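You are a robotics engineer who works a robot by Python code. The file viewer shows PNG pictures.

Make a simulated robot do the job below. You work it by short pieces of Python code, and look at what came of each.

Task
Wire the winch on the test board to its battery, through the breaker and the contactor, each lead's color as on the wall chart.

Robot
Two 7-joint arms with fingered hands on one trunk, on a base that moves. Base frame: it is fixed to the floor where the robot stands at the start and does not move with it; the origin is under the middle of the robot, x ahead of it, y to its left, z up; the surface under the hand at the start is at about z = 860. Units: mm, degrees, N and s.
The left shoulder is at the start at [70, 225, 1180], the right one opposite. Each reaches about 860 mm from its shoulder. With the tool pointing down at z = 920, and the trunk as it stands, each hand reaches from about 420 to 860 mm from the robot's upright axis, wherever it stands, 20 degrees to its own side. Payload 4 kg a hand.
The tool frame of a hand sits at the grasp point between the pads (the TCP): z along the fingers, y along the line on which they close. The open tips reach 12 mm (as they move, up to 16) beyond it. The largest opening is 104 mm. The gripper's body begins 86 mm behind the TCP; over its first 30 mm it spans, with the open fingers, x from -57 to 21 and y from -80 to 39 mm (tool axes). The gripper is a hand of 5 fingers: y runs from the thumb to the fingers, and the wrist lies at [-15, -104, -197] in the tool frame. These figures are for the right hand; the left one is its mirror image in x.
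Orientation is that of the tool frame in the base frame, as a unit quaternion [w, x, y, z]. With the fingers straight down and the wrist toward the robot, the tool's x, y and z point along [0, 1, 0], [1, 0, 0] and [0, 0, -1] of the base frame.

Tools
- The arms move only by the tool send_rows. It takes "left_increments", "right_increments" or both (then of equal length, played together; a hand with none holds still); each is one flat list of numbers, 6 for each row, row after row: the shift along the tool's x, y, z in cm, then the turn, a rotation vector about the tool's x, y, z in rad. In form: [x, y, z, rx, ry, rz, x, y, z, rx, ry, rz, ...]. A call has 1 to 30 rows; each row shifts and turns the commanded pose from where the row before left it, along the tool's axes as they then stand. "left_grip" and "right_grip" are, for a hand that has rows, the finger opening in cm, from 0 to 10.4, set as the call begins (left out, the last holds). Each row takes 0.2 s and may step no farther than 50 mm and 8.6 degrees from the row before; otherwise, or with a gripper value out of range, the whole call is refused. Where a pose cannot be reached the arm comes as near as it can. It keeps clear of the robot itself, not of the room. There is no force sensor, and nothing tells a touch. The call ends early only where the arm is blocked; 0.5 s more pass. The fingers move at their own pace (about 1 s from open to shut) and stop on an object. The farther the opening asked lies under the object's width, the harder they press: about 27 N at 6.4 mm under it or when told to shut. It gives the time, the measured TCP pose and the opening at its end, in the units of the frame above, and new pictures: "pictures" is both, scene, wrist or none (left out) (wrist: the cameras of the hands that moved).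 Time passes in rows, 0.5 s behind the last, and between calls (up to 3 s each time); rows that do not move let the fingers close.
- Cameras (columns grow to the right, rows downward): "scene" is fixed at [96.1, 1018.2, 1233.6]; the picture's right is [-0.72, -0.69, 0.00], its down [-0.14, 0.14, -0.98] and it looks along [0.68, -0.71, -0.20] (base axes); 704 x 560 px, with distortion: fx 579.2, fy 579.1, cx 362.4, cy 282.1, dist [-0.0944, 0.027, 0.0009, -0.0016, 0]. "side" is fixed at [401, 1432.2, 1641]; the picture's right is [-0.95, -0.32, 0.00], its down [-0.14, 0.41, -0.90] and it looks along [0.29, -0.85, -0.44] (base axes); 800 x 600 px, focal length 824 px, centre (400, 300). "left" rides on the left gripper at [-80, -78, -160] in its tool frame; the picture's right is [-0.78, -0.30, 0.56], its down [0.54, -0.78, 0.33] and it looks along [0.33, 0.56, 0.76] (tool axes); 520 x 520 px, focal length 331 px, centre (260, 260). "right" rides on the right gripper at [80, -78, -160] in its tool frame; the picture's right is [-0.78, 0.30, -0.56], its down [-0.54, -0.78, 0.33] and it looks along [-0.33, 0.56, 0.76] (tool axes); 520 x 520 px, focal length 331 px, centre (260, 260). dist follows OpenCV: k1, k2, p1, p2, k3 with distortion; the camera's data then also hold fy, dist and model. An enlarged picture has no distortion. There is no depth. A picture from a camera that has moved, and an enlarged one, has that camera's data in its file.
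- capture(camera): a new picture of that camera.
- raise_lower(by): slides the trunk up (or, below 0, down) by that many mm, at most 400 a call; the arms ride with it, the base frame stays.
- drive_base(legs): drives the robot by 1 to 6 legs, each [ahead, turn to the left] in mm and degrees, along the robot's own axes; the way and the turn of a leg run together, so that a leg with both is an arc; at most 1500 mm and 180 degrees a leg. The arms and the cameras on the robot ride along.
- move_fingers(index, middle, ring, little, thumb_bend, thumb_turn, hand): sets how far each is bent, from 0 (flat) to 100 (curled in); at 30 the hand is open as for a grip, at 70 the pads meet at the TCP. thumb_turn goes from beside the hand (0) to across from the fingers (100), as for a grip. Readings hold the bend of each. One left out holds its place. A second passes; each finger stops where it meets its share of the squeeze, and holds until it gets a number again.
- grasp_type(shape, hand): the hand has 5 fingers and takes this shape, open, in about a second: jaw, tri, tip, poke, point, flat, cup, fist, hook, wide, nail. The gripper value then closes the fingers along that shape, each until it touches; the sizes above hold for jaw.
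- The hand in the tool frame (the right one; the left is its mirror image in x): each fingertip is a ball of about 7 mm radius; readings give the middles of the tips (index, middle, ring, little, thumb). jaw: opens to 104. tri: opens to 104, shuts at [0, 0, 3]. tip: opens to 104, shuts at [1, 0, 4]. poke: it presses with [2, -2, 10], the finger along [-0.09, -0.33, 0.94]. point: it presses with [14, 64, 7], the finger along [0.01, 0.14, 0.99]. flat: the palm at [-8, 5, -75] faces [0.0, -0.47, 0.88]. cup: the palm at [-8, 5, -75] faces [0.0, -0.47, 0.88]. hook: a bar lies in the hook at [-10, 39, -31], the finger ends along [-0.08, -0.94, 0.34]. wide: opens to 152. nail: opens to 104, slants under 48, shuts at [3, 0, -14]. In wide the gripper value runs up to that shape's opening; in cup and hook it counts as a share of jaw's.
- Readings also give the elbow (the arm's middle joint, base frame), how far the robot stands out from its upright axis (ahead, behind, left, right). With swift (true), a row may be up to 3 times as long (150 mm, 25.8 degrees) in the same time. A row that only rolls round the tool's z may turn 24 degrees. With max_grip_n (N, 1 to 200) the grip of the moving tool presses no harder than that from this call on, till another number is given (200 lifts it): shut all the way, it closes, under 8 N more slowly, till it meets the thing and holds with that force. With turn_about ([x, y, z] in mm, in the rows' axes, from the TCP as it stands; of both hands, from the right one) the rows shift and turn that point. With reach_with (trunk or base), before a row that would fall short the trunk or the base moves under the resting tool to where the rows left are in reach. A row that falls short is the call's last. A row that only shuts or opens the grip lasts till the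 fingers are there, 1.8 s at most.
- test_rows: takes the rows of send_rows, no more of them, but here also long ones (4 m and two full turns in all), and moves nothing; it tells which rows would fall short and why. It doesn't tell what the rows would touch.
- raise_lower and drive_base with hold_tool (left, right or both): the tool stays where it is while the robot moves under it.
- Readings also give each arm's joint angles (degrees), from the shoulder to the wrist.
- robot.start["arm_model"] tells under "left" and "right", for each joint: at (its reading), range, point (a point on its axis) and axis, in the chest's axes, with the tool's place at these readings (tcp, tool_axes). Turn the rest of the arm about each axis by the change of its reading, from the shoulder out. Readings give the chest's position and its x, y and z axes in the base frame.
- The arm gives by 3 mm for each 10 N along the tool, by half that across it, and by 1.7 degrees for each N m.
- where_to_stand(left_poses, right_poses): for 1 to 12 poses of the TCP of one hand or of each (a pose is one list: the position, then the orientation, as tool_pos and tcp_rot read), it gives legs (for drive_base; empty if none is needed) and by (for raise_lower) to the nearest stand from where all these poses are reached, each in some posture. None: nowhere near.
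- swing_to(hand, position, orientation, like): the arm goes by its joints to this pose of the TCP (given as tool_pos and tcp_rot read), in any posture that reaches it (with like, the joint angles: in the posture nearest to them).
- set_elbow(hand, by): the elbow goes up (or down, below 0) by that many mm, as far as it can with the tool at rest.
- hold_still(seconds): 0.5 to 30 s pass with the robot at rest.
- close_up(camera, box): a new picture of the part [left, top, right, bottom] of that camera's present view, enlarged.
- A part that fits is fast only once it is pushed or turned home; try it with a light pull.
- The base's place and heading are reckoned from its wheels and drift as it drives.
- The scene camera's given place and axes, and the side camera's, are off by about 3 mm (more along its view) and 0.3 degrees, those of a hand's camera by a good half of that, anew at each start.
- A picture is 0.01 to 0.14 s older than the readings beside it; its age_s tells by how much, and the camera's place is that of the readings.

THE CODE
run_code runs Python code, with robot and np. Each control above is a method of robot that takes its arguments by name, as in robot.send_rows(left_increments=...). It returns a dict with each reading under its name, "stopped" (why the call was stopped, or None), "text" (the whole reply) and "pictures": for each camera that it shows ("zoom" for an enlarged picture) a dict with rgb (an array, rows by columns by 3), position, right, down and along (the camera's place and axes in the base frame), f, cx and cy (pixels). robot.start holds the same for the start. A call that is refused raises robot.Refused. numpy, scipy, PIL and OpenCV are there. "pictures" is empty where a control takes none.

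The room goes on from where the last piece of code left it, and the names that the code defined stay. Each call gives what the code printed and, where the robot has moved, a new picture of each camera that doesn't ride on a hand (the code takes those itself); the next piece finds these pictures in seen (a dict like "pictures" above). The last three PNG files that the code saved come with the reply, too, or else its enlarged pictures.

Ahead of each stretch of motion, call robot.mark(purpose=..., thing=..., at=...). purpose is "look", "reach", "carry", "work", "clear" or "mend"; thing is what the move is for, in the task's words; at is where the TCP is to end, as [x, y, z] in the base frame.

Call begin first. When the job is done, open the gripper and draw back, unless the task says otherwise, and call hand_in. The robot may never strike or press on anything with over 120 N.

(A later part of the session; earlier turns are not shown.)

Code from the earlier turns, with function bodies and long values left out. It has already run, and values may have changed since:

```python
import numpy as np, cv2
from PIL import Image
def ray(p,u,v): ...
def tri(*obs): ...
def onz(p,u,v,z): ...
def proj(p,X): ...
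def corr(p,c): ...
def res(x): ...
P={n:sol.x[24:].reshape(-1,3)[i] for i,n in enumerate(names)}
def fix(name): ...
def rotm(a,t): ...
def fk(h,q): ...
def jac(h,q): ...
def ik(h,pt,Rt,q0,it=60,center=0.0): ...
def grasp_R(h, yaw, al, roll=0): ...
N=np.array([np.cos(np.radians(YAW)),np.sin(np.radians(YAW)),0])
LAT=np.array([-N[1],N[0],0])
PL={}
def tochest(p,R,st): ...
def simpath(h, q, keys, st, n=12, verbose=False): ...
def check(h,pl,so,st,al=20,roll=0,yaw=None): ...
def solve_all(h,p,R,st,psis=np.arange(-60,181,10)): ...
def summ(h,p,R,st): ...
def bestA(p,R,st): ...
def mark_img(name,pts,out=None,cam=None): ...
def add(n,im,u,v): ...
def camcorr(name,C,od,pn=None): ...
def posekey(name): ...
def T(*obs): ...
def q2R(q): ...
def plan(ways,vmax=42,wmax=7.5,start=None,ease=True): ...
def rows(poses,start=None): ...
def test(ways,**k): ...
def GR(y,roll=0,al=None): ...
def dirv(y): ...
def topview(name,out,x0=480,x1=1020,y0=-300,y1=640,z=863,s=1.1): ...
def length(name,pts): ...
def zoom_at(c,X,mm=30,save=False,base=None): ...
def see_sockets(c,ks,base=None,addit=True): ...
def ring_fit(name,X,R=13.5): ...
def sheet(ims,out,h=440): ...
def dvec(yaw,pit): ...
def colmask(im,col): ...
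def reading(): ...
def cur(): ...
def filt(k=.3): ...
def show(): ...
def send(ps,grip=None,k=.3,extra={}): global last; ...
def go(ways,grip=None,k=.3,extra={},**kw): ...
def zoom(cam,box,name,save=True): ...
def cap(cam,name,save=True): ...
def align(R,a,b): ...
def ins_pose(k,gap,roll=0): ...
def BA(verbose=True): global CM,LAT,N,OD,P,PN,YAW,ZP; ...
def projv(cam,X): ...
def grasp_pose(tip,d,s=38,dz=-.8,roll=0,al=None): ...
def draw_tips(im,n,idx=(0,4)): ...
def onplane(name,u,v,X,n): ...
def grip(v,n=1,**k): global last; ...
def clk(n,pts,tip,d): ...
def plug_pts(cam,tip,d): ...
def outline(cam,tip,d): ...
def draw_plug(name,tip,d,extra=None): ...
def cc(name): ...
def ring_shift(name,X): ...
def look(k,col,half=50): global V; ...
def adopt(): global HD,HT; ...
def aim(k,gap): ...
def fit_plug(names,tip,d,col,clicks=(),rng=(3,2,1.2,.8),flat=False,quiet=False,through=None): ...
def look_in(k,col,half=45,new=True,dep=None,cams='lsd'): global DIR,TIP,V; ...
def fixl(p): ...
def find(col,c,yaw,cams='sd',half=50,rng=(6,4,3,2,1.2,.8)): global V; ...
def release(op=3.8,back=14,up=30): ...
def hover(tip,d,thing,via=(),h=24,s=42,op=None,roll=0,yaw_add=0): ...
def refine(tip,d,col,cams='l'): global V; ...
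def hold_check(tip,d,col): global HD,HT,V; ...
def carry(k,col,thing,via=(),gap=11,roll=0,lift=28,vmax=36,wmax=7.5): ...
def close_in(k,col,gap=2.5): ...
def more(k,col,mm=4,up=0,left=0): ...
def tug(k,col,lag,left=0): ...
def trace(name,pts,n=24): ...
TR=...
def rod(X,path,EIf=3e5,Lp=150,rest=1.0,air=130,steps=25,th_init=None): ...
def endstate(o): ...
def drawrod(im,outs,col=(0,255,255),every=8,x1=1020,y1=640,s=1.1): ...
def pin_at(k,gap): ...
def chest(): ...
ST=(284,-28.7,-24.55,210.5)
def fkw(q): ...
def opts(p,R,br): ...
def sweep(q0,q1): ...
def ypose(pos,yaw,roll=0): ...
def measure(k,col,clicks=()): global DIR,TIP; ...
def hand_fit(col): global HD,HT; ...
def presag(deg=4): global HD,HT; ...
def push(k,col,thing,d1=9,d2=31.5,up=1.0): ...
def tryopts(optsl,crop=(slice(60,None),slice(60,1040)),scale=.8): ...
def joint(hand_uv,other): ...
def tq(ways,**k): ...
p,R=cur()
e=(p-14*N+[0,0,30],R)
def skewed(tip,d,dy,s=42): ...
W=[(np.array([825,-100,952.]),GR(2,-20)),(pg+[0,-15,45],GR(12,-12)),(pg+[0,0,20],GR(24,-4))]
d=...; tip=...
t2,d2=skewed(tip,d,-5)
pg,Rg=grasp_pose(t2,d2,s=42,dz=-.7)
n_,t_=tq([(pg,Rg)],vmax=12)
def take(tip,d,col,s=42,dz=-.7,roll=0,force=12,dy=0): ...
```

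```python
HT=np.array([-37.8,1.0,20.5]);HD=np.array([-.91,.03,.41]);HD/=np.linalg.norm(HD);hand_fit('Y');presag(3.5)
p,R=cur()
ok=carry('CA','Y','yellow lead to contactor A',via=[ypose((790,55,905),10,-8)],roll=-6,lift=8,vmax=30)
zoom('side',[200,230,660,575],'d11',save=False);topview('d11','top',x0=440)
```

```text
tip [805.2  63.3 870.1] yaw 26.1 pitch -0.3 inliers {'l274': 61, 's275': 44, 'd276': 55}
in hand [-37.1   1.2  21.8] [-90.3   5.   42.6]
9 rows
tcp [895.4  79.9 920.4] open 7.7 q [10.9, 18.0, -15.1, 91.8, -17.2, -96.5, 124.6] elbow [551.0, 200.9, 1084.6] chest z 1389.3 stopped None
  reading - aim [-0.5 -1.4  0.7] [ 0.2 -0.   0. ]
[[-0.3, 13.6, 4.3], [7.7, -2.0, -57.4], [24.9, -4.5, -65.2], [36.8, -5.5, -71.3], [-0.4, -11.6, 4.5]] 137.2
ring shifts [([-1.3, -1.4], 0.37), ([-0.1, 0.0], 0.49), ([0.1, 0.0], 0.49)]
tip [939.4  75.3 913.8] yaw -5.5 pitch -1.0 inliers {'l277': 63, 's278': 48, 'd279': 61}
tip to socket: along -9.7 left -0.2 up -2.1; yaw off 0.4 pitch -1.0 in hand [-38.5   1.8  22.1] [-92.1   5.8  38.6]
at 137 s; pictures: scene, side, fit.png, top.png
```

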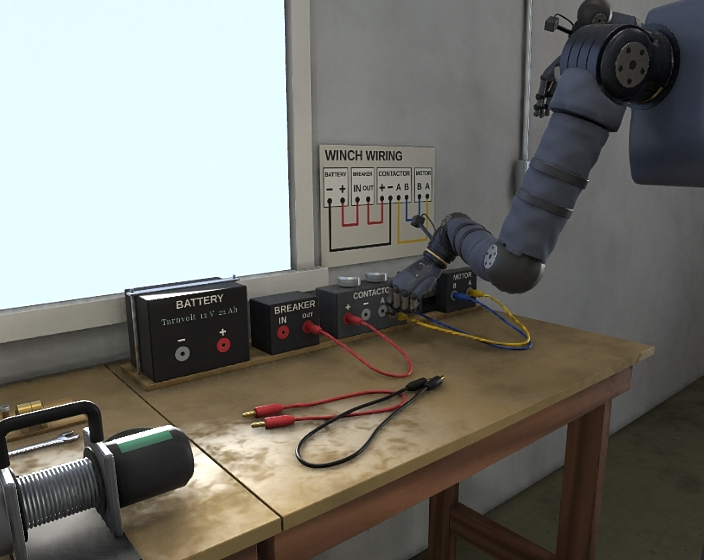

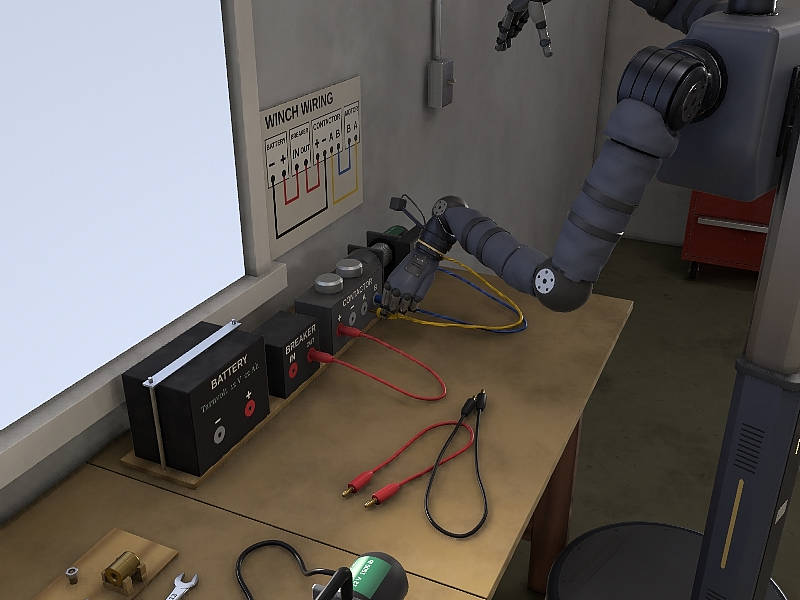

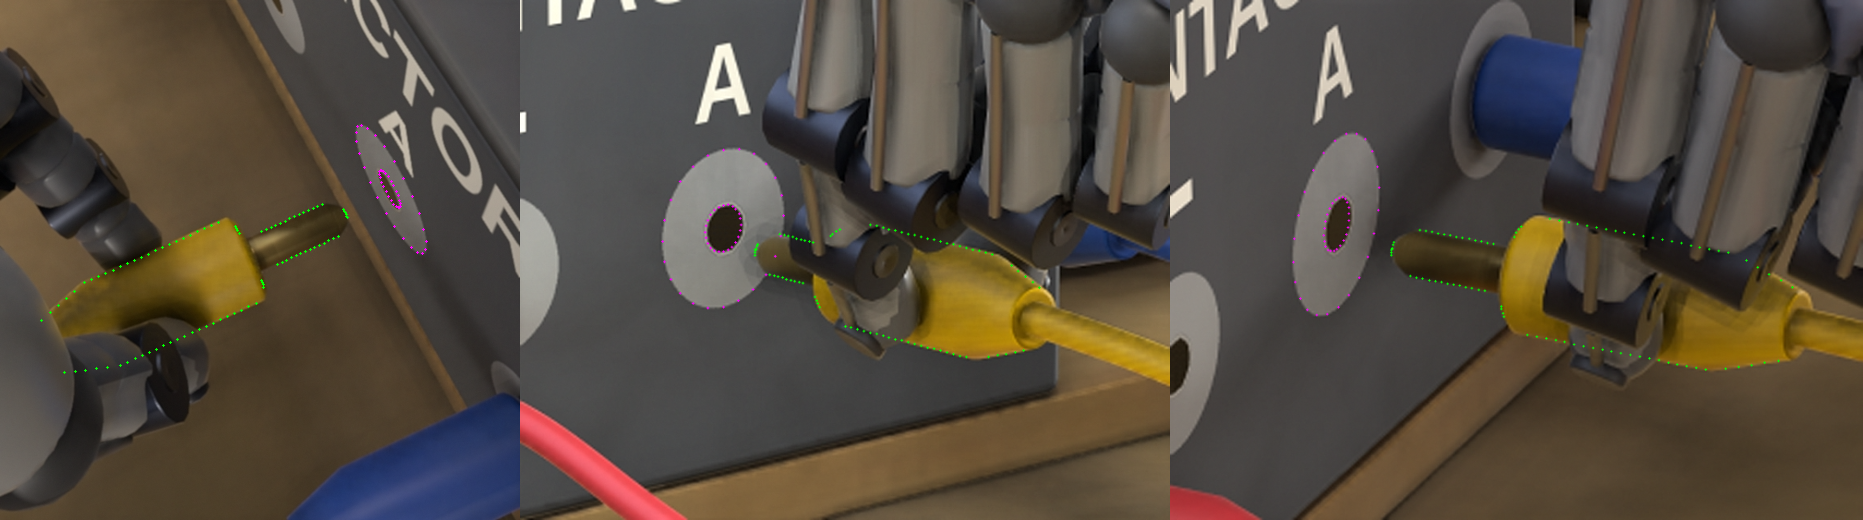

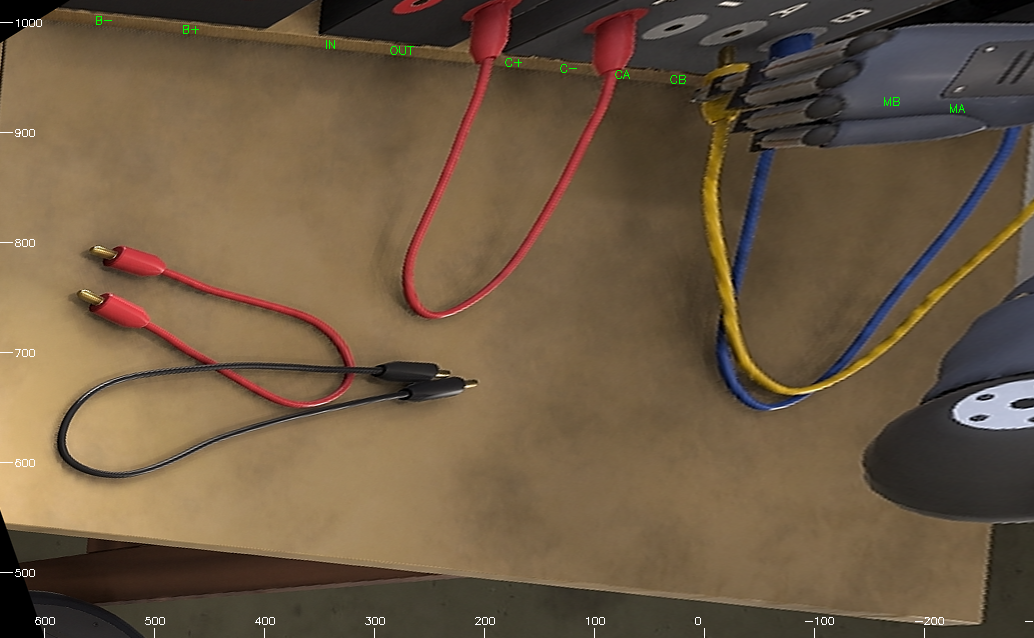

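```python
def centred(k,tol=1.5):
    e=TIP-P[k];return np.hypot(e@LAT,e[2])<tol and -4<e@N<-1 and DIR@N>np.cos(np.radians(2.5))
close_in('CA','Y');Image.open('fit.png').save('b.png')
if centred('CA'):lag=push('CA','Y','yellow lead into contactor A',d2=31)
```

```text
tcp [902.   80.5 922.4] open 7.7 q [11.4, 18.2, -15.1, 91.3, -17.2, -95.7, 124.3] elbow [557.8, 201.8, 1085.4] chest z 1389.3 stopped None
  reading - aim [-0.8 -0.1  1.1] [ 0.1  0.1 -0. ]
[[-0.3, 13.6, 4.3], [7.7, -2.0, -57.4], [24.9, -4.5, -65.2], [36.8, -5.5, -71.3], [-0.4, -11.6, 4.5]] 138.2
ring shifts [([0.8, 1.9], 0.34), ([-0.1, 0.0], 0.41), ([0.1, 0.0], 0.43)]
tip [946.   75.4 916.2] yaw -5.7 pitch -0.8 inliers {'l280': 66, 's281': 43, 'd282': 61}
tip to socket: along -3.1 left 0.6 up 0.2; yaw off 0.2 pitch -0.8 in hand [-38.1   2.3  21.5] [-91.6   6.3  39.7]
tcp [912.8  80.  921.5] open 7.7 q [12.7, 17.9, -14.9, 89.0, -17.4, -93.9, 124.7] elbow [561.4, 196.8, 1086.0] chest z 1389.9 stopped None
  reading - aim [-2.   1.1  1. ] [-0.1  0.1  0.2]
lag 1.3
tcp [927.4  75.9 920.2] open 6.7 q [15.8, 17.3, -14.7, 84.8, -17.1, -93.1, 123.8] elbow [575.6, 188.4, 1089.9] chest z 1389.8 stopped None
  reading - aim [-9.3 -0.7 -1.3] [-0.   0.5  0.5]
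lag 8.3
[[0.1, 14.1, 4.4], [7.7, -2.0, -57.4], [24.9, -4.5, -65.2], [36.8, -5.5, -71.3], [2.4, -10.0, 2.8]] 140.7
tip [968.6  72.  915.9] yaw -7.4 pitch -0.0 inliers {'l283': 19, 's284': 29, 'd285': 17}
depth 19.7; yaw off -1.5 pitch -0.0 in hand [-27.3   1.3  18. ]
at 141 s; pictures: scene, side, b.png, fit.png
```

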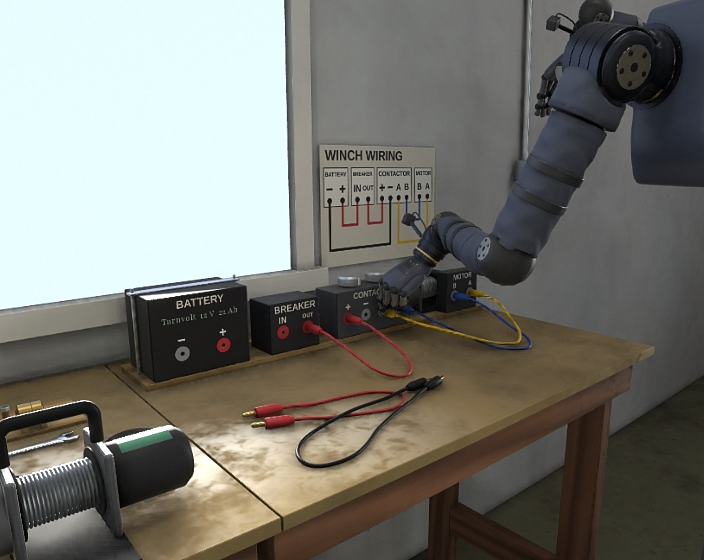

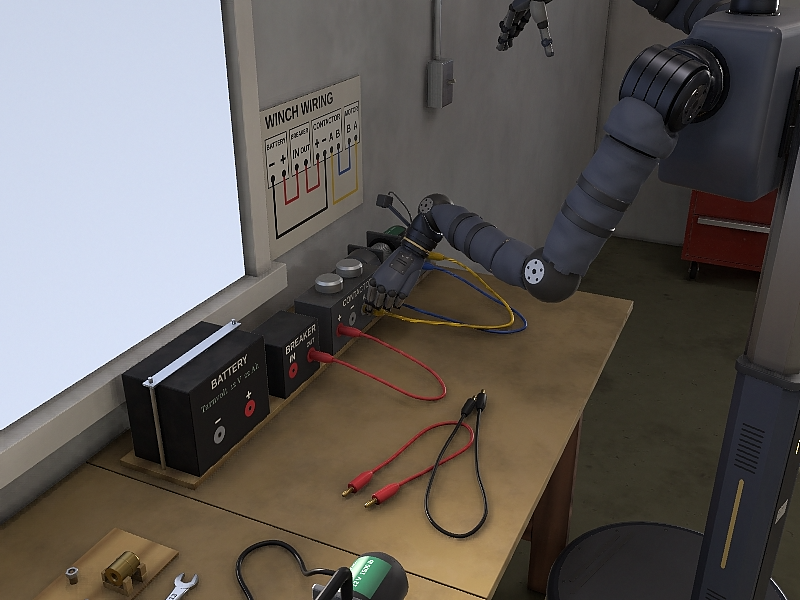

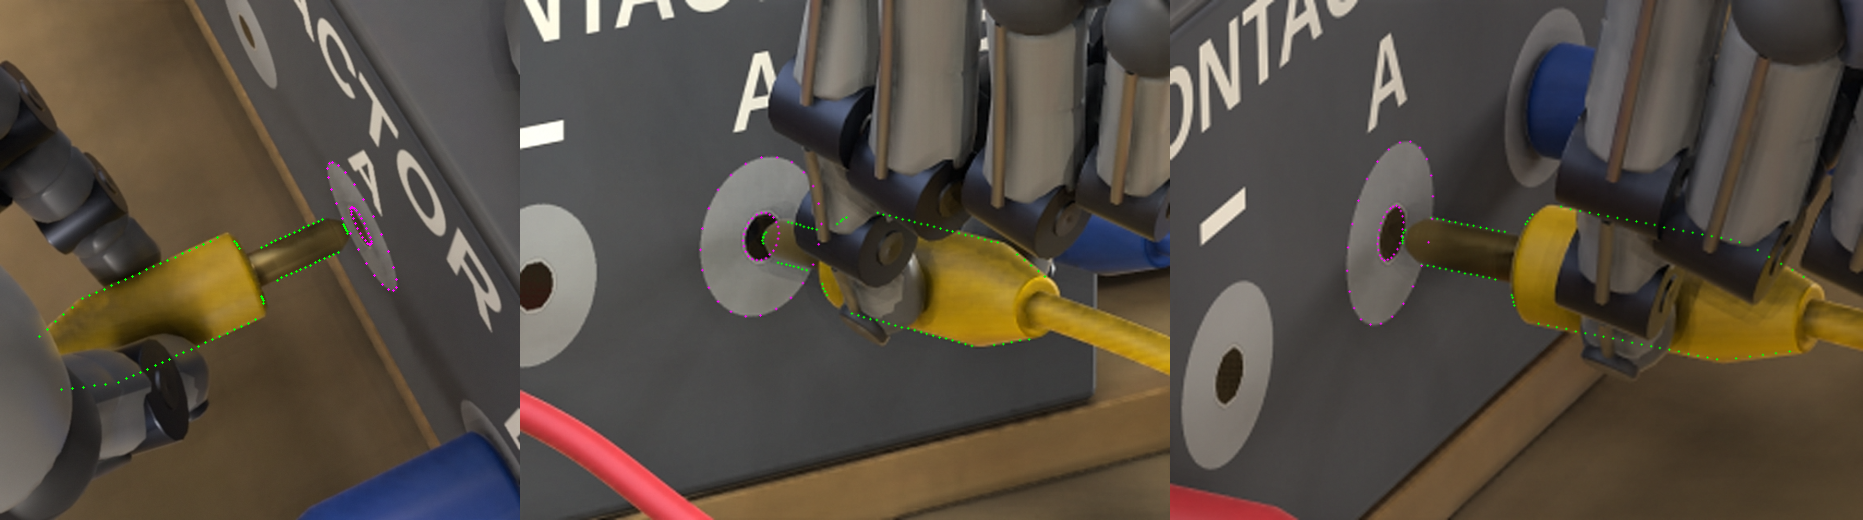

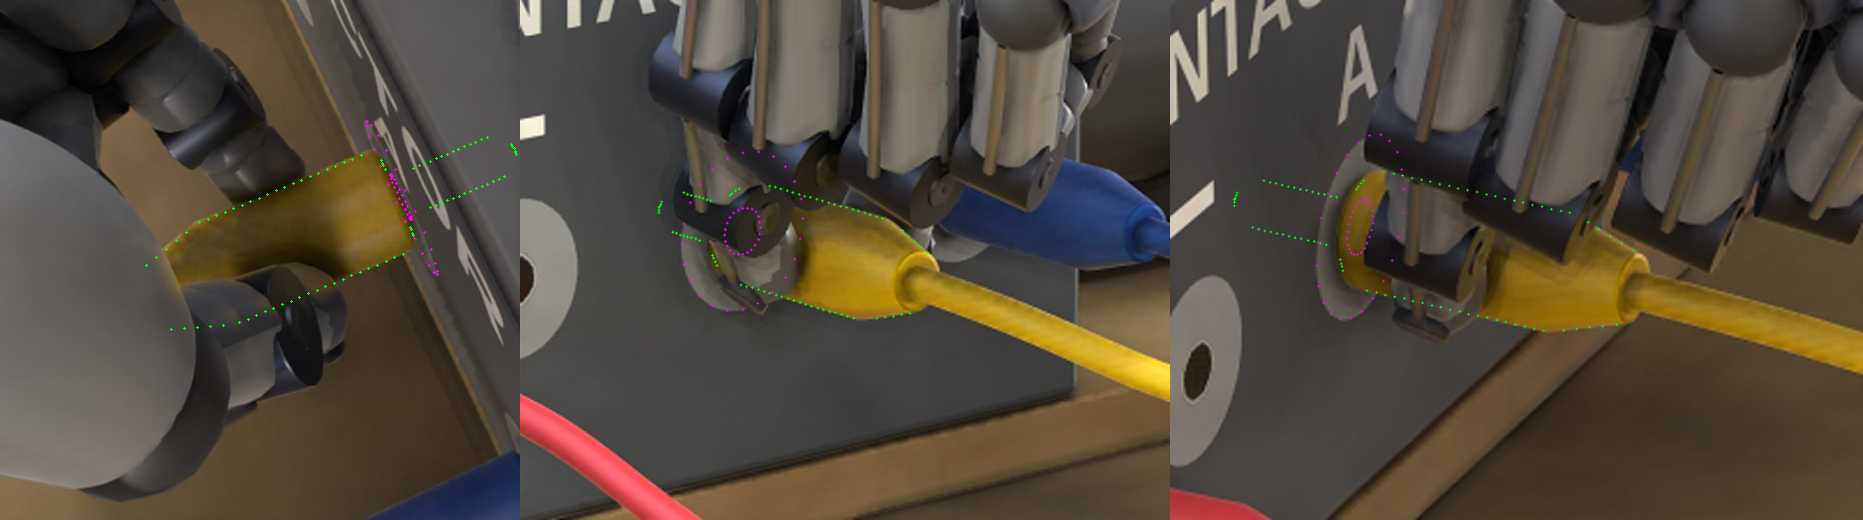

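```python
tug('CA','Y',lag+.5)
zoom('side',[200,230,660,575],'d11',save=False);base=topview('d11','top',x0=440)
EI_=[(pin_at('IN',25),-78),(pin_at('IN',-20),-78)];EB=[(pin_at('B+',25),-70),(pin_at('B+',-20),-70)];R2r=TR['R2'][::-1]
tryopts([(TR['R2'],EI_),(TR['R2'],[((860,520),-20),((880,420),-50)]+EI_),(R2r,EB),(R2r,[((810,600),-20)]+EB)],crop=(slice(0,560),slice(0,640)),scale=1)
```

```text
tcp [924.7  76.6 921.5] open 6.8 q [14.4, 17.3, -14.6, 86.9, -17.7, -93.1, 124.2] elbow [568.5, 190.6, 1088.4] chest z 1389.3 stopped None
  reading - aim [ 0.3 -1.3  0. ] [-0.1  0.1  0.3]
[[0.3, 14.7, 4.7], [7.7, -2.0, -57.4], [24.9, -4.5, -65.2], [36.8, -5.5, -71.3], [0.4, -10.7, 2.8]] 141.5
tip [967.5  71.9 915.4] yaw -8.1 pitch -1.7 inliers {'l286': 7, 's287': 27, 'd288': 17}
depth 18.6; yaw off -2.2 pitch -1.7 in hand [-37.3   1.8  23. ]
(array([725., 517.]), 78) edge 187 | (array([731., 515.]), 85) edge 187 | 
(array([725., 524.]), 79) edge 186 | (array([733., 529.]), 85) edge 187 | 
(array([846., 536.]), 83) edge 237 | (array([871., 542.]), 73) edge 237 | 
(array([878., 531.]), 59) edge 237 | (array([882., 546.]), 64) edge 237 |
at 141 s; pictures: scene, side, fit.png, top.png
```

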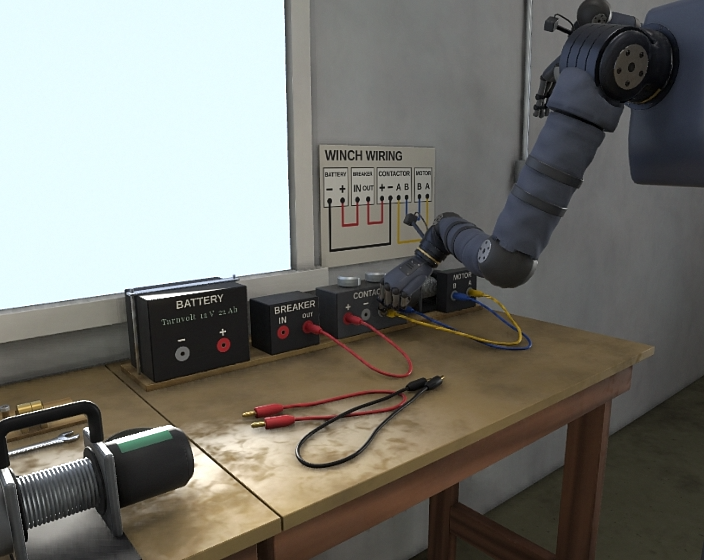

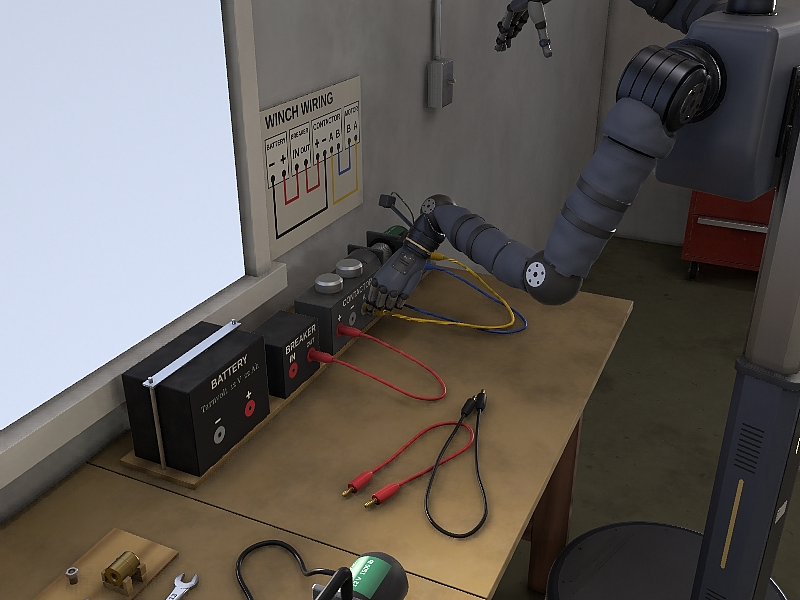

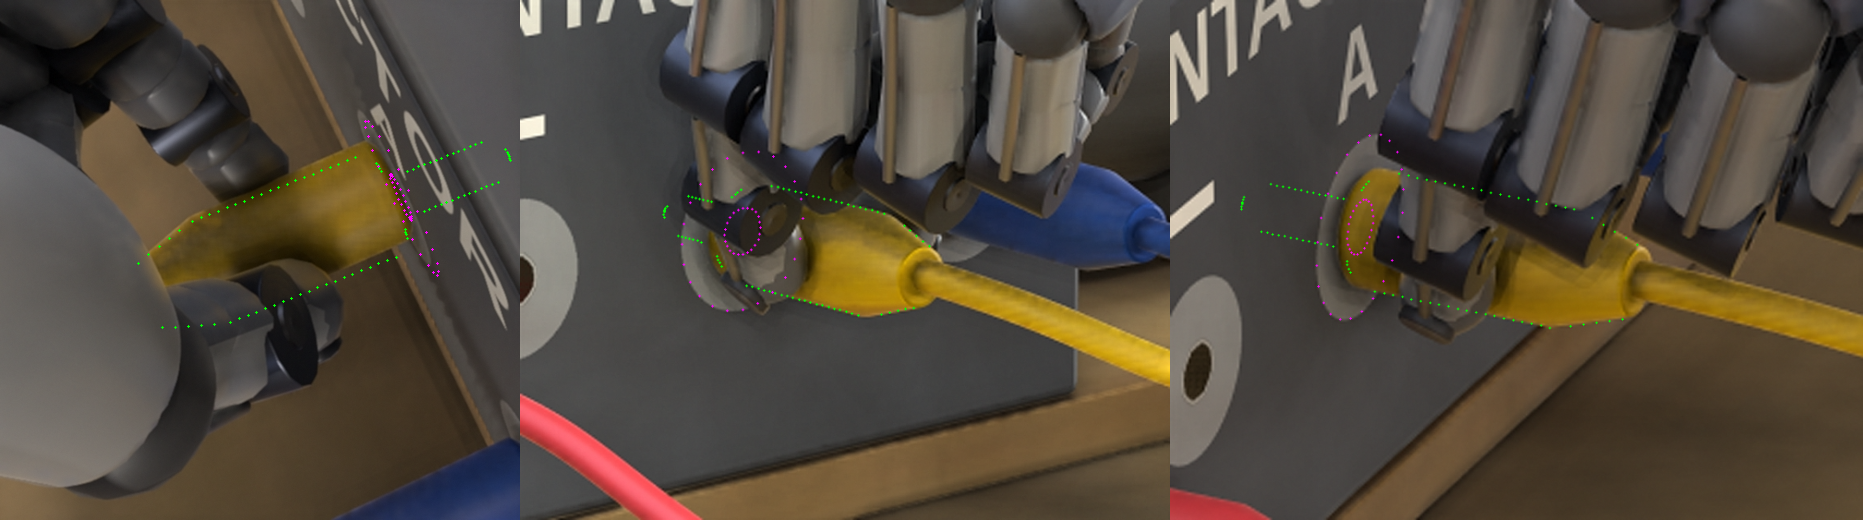

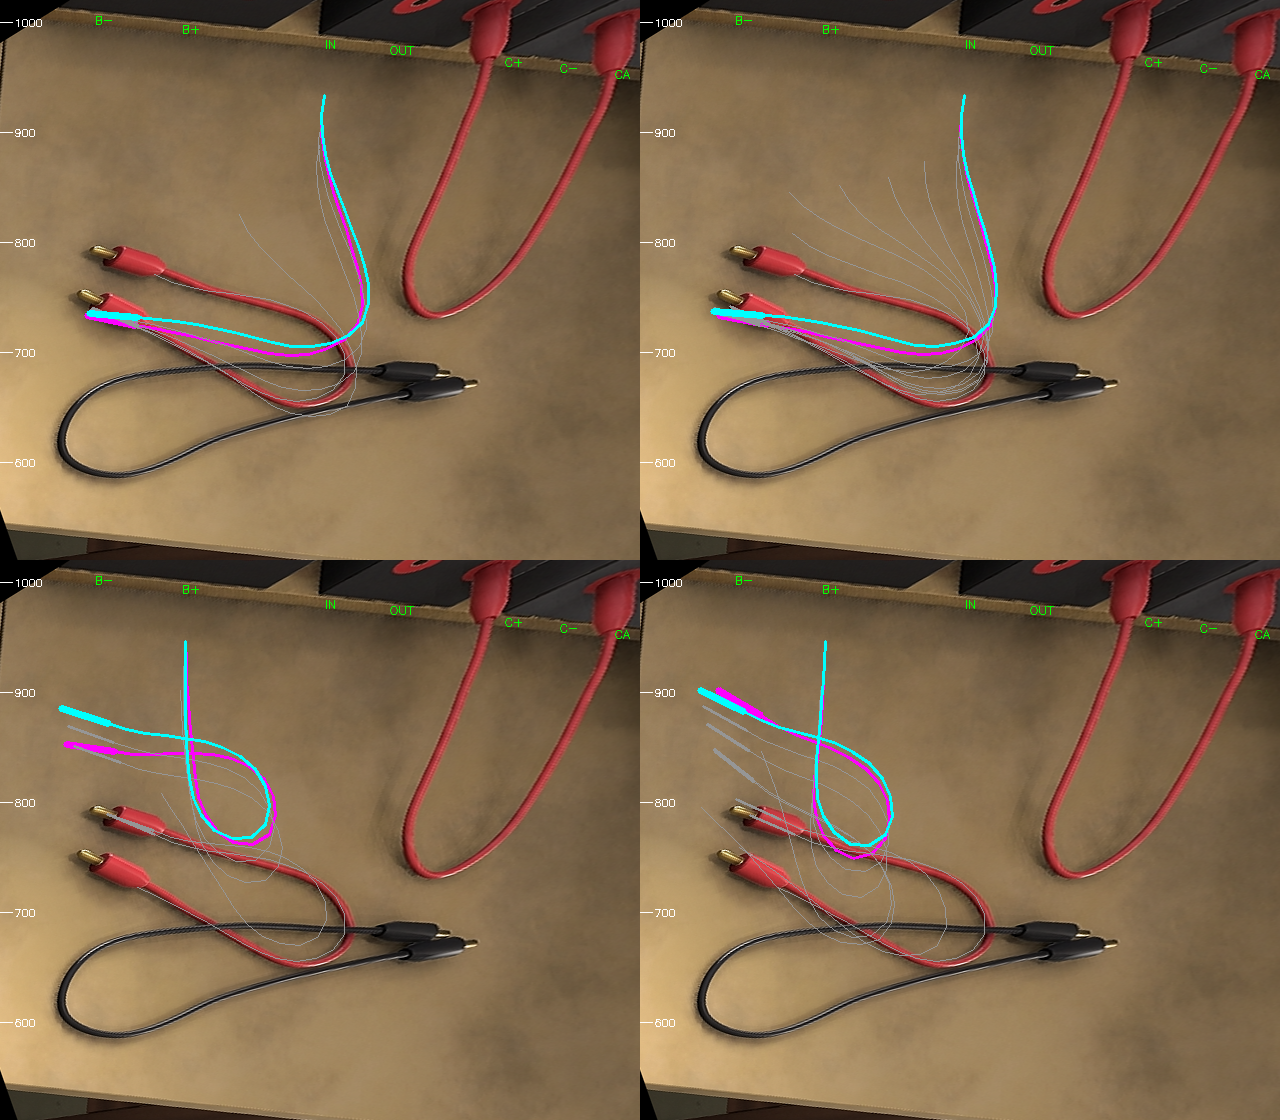

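```python
zoom('side',[200,230,660,575],'d11',save=True);base=topview('d11','top',x0=440)
```

```text
at 141 s; pictures: d11.png, top.png
```

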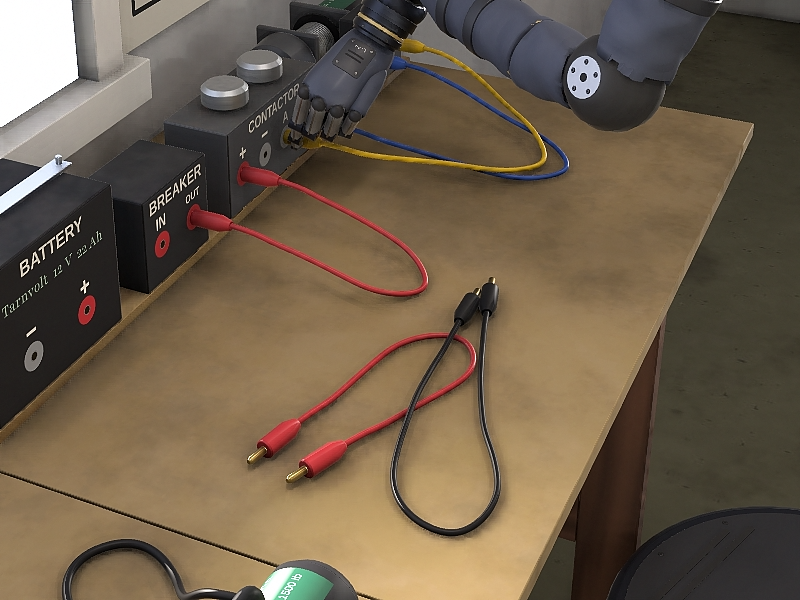

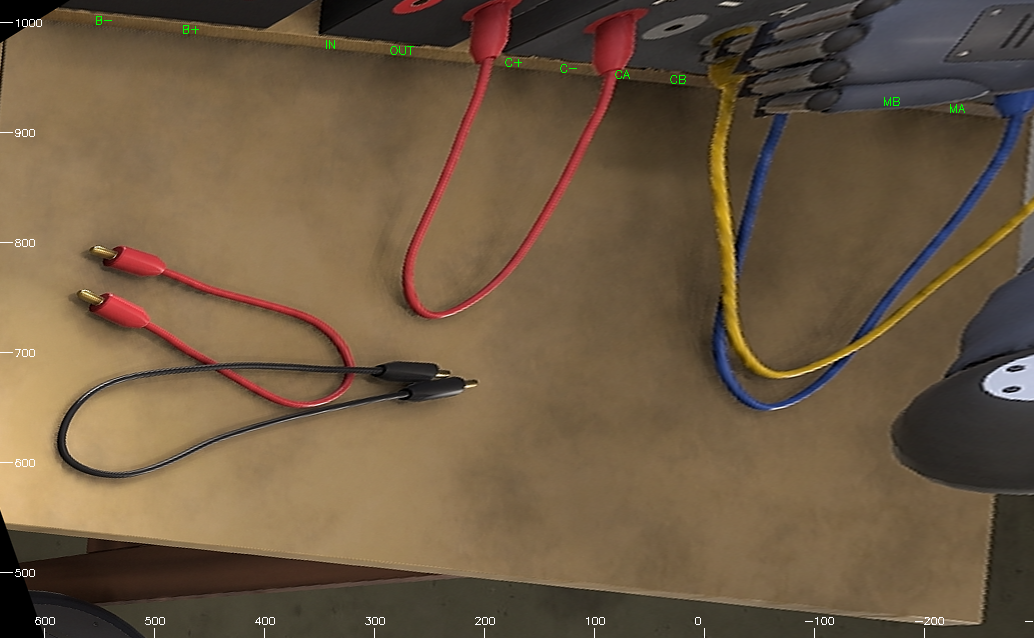

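```python
tipb,db=find('R',(735,541),64);print(tipb,db,np.degrees(np.arctan2(db[1],db[0])))
tip,d=find('R',(779,527),72);print(tip,d,np.degrees(np.arctan2(d[1],d[0])))
```

```text
tip [750.5 575.5 869.8] yaw 64.7 pitch 0.0 inliers {'s289': 27, 'd290': 72}
[750.5 575.5 869.8] [0.4 0.9 0. ] 64.71033017656816
tip [789.9 565.1 869.7] yaw 73.1 pitch 0.0 inliers {'s291': 56, 'd292': 86}
[789.9 565.1 869.7] [0.3 1.  0. ] 73.10194802486377
at 141 s; pictures: fit.png
```

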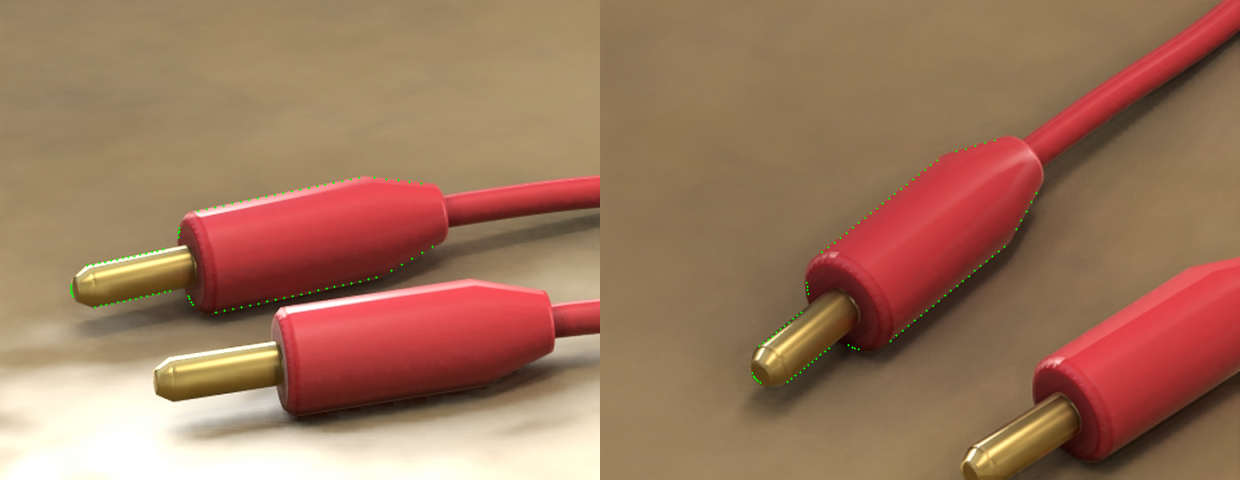

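```python
release(op=3.3)
look_in('CA','Y',dep=20,cams='sd')
pg,Rg=grasp_pose(tip,d,s=42)
print(pg);opts(pg,Rg,-1)
via=[ypose((860,200,975),8),ypose((800,430,965),52)]
print(tq(via+[(pg+[0,0,49],Rg),(pg+[0,0,24],Rg),(pg,Rg)],vmax=40))
```

```text
tcp [909.   79.4 951. ] open 32.6 q [12.8, 18.9, -14.4, 94.7, -16.7, -98.8, 122.7] elbow [562.8, 201.7, 1087.3] chest z 1390.7 stopped None
  reading - aim [-1.5  0.1 -0.5] [-0.1 -0.2  0.2]
tip [968.3  72.7 915.8] yaw -5.2 pitch -0.6 inliers {'s293': 50, 'd294': 45}
depth 19.3; yaw off 0.7 pitch -0.6 in hand [-39.4   6.7  55.8]
[777.2 523.3 872.6]
  psi -20 m 24 [ 19  23  56  53 -47 -91 141] [ 596.  232. 1110.]
  psi 0 m 18 [ 12  28  41  53 -28 -96 148] [ 576.  269. 1114.]
  psi 20 m 15 [  6  35  26  53  -9 -99 157] [ 564.  308. 1129.]
  psi 40 m 6 [  2  43  10  53  10 -99 166] [ 564.  343. 1154.]
  psi 120 m 1 [  42   68  -98   53   82  -74 -170] [ 650.  379. 1283.]
  psi 140 m 1 [  61   64 -134   53  100  -65 -171] [ 681.  357. 1303.]
(16, 'every row is in reach')
at 144 s; pictures: scene, side, fit.png
```

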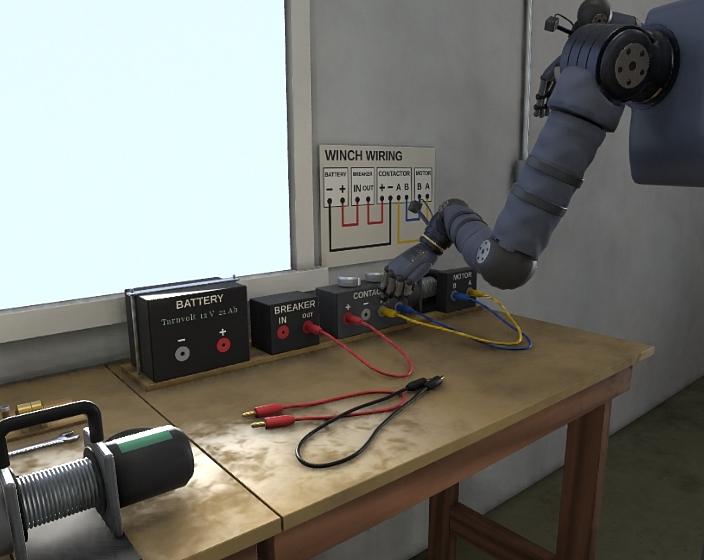

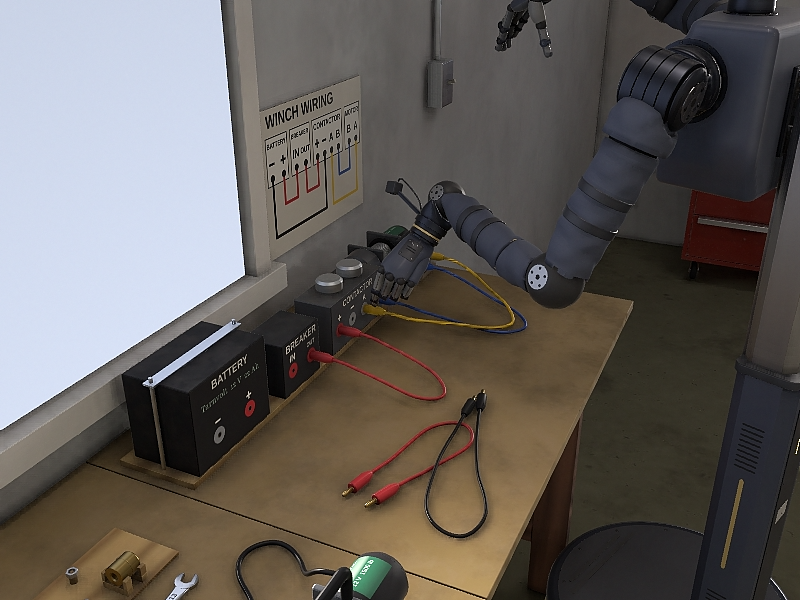

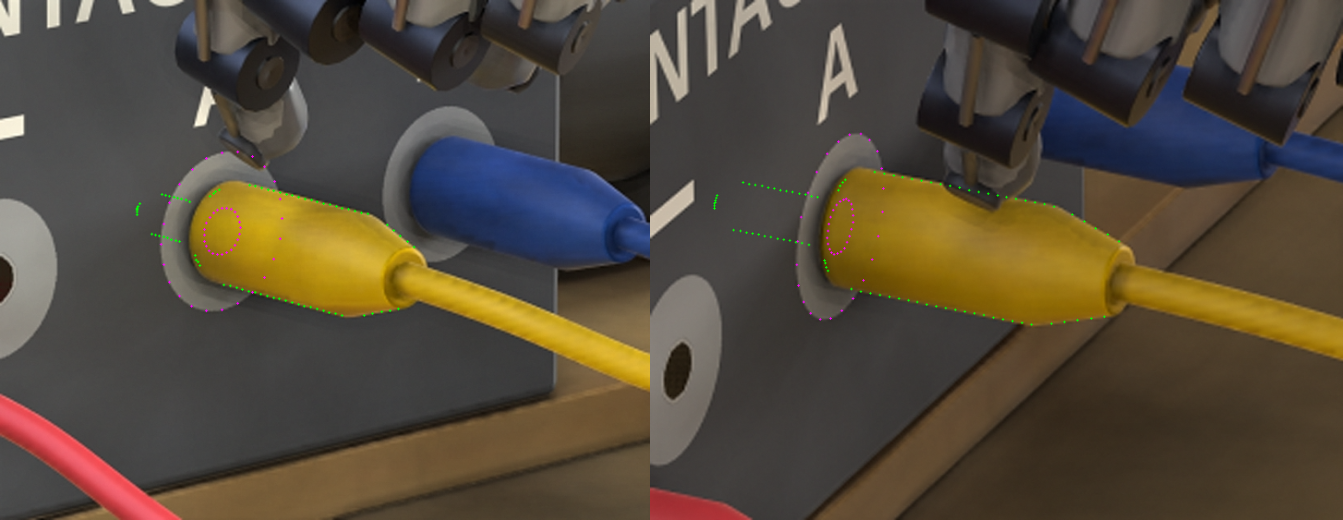

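```python
if hover(tip,d,"red lead's plug (for breaker IN)",via=via,op=3.7):
    tip,d=refine(tip,d,'R')
```

```text
tcp [775.3 522.3 897.3] open 36.1 q [5.8, 32.1, 34.0, 59.7, -17.0, -103.0, 150.3] elbow [555.3, 295.8, 1119.5] chest z 1390.3 stopped None
  reading - aim [-1.9 -1.   0.7] [-0.4  0.2 -0.1]
tip [792.8 564.2 869.8] yaw 72.4 pitch -0.0 inliers {'l295': 77}
moved by [ 2.9 -0.9  0.1]
at 147 s; pictures: scene, side, fit.png
```

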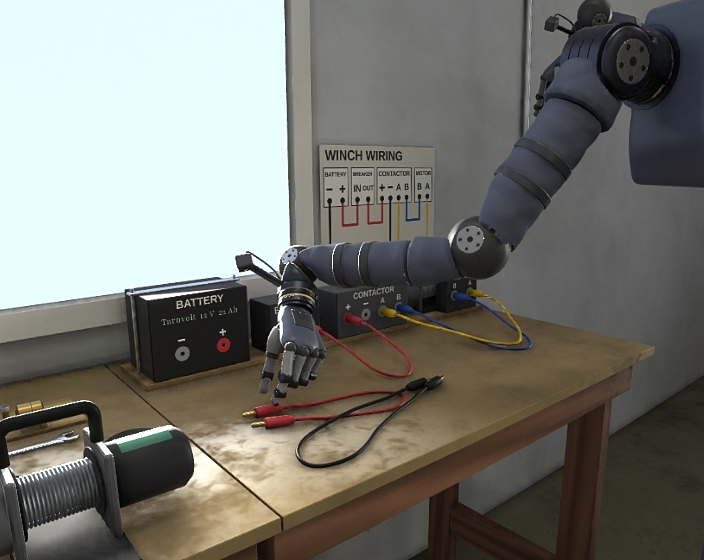

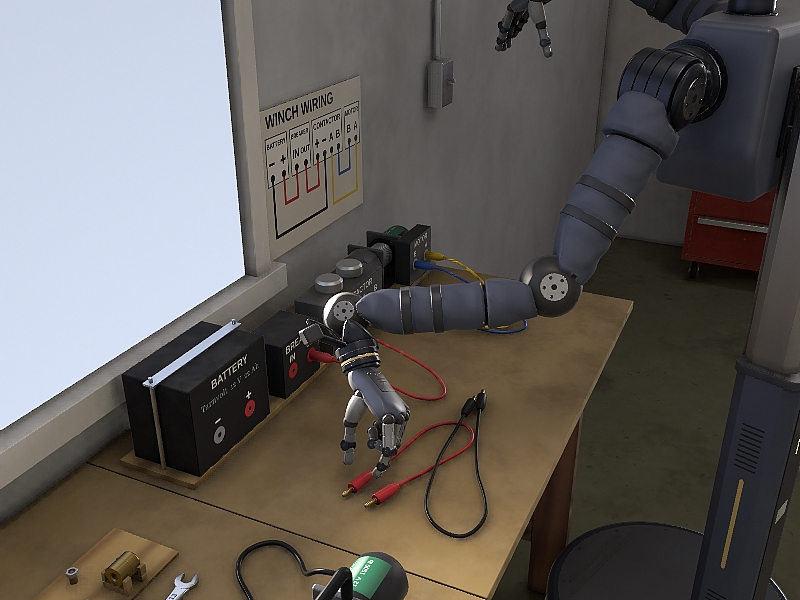

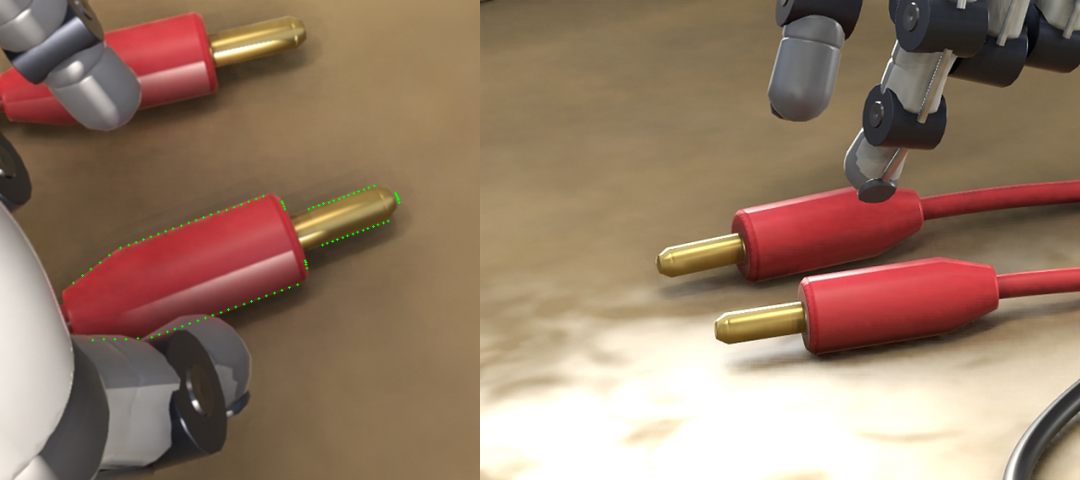

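```python
take(tip+[-.5,0,0],d,'R')
```

```text
tcp [780.4 523.2 873.4] open 36.0 q [8.2, 32.0, 32.7, 53.0, -17.9, -97.8, 152.4] elbow [567.9, 293.3, 1122.8] chest z 1390.3 stopped None
  reading - aim [1.3 0.7 0.7] [ 0.1 -0.3  0.1]
tcp [780.  523.2 874.6] open 12.3 q [8.0, 32.0, 32.8, 53.7, -17.9, -98.2, 152.2] elbow [567.8, 292.3, 1121.3] chest z 1390.3 stopped None
  reading - aim [0.7 0.5 0.3] [ 0.1 -0.2  0.1]
[[-0.7, 14.1, 4.5], [9.2, -4.0, -54.9], [24.2, -7.4, -62.9], [35.6, -7.4, -68.7], [0.3, -12.5, 3.0]] [64.0, 98.0, 100.0, 100.0, 66.0, 100.0] 150.4
tip [791.4 564.2 869.8] yaw 69.8 pitch -0.0 inliers {'l297': 70}
in hand [-37.2   1.1  22.4] [-90.5  -4.6  42.3]
tip [792.7 563.7 872.5] yaw 69.8 pitch -0.1 inliers {'l297': 72, 's298': 45, 'd299': 69}
in hand [-38.2  -0.2  19.9] [-90.5  -4.4  42.4]
at 150 s; pictures: scene, side, fit.png
```

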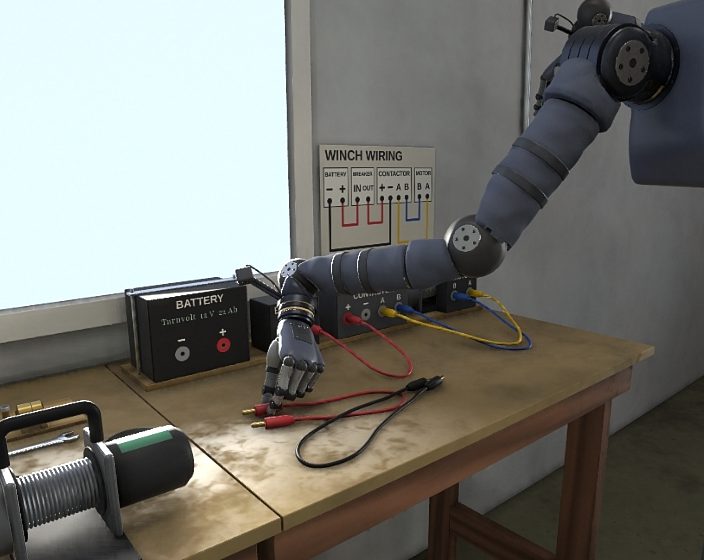

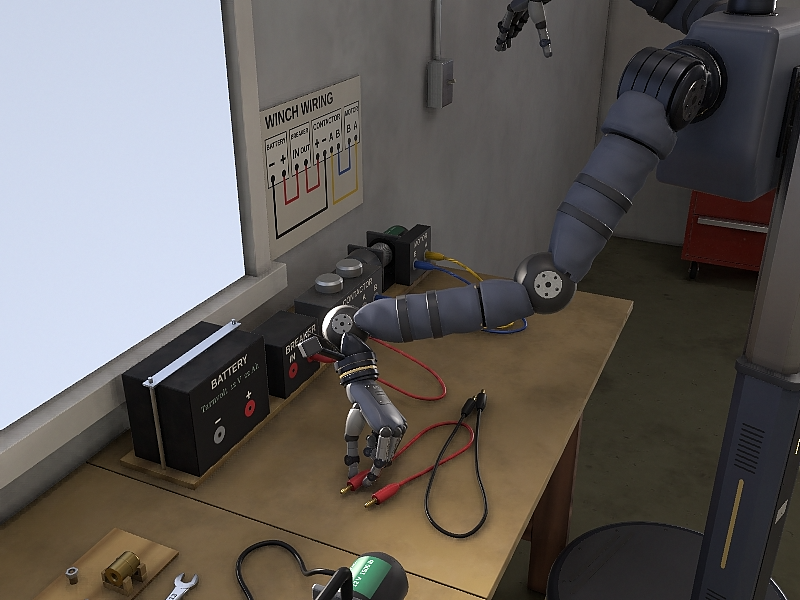

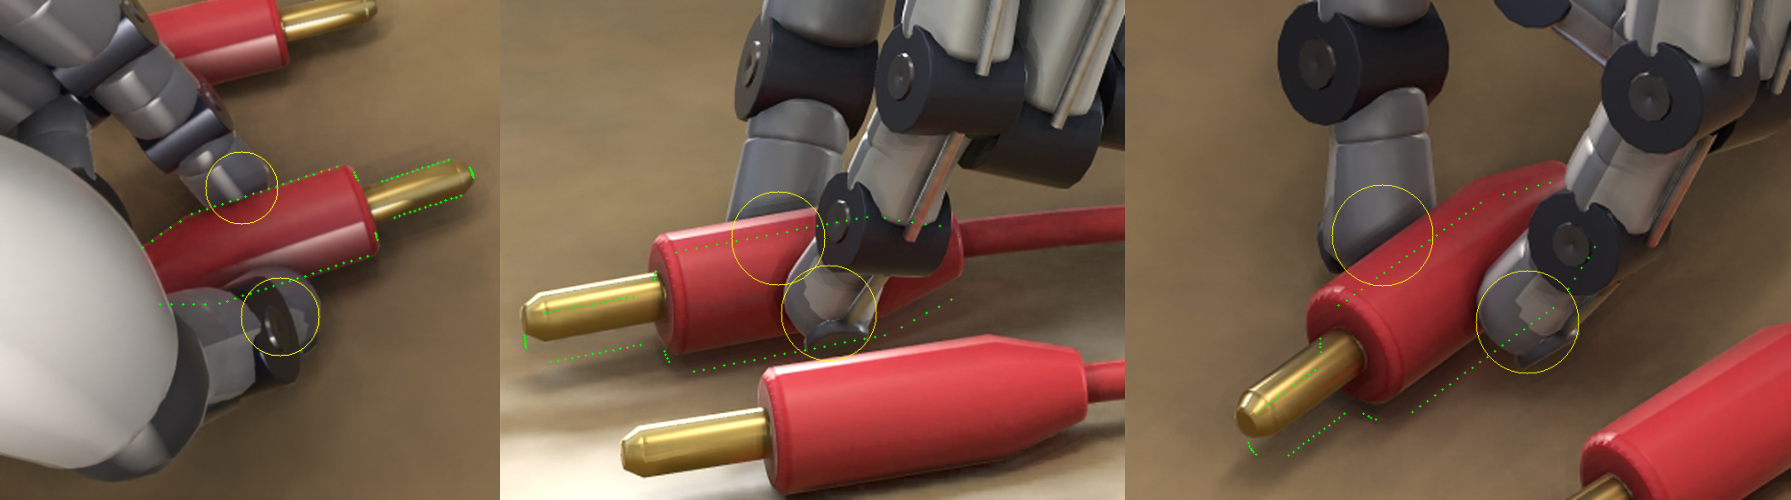

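```python
presag(3.5)
carry('IN','R',"red lead's plug to breaker IN",via=[ypose((855,520,912),52),ypose((880,420,920),22)],roll=0,lift=28,vmax=32)
```

```text
14 rows
tcp [924.1 343.7 917.2] open 11.8 q [-1.5, 33.5, 9.0, 84.9, -7.8, -79.5, 112.5] elbow [529.7, 308.4, 1116.0] chest z 1391.2 stopped None
  reading - aim [ 1.6  1.7 -0.6] [-0.2  0.3  0.2]
[[-0.7, 14.1, 4.5], [8.8, -3.0, -57.5], [25.8, -4.4, -65.3], [37.5, -6.2, -68.4], [-0.9, -12.5, 2.2]] 153.7
ring shifts [([-0.9, 1.0], 0.62), ([-0.4, 0.2], 0.51), ([-0.1, 0.1], 0.77)]
tip [968.1 342.  915. ] yaw -2.1 pitch 1.7 inliers {'l300': 69, 's301': 40, 'd302': 52}
tip to socket: along -8.5 left 3.0 up -1.0; yaw off 3.8 pitch 1.7 in hand [-41.    2.1  19. ] [-94.1   2.1  33.9]
at 154 s; pictures: scene, side, fit.png
```

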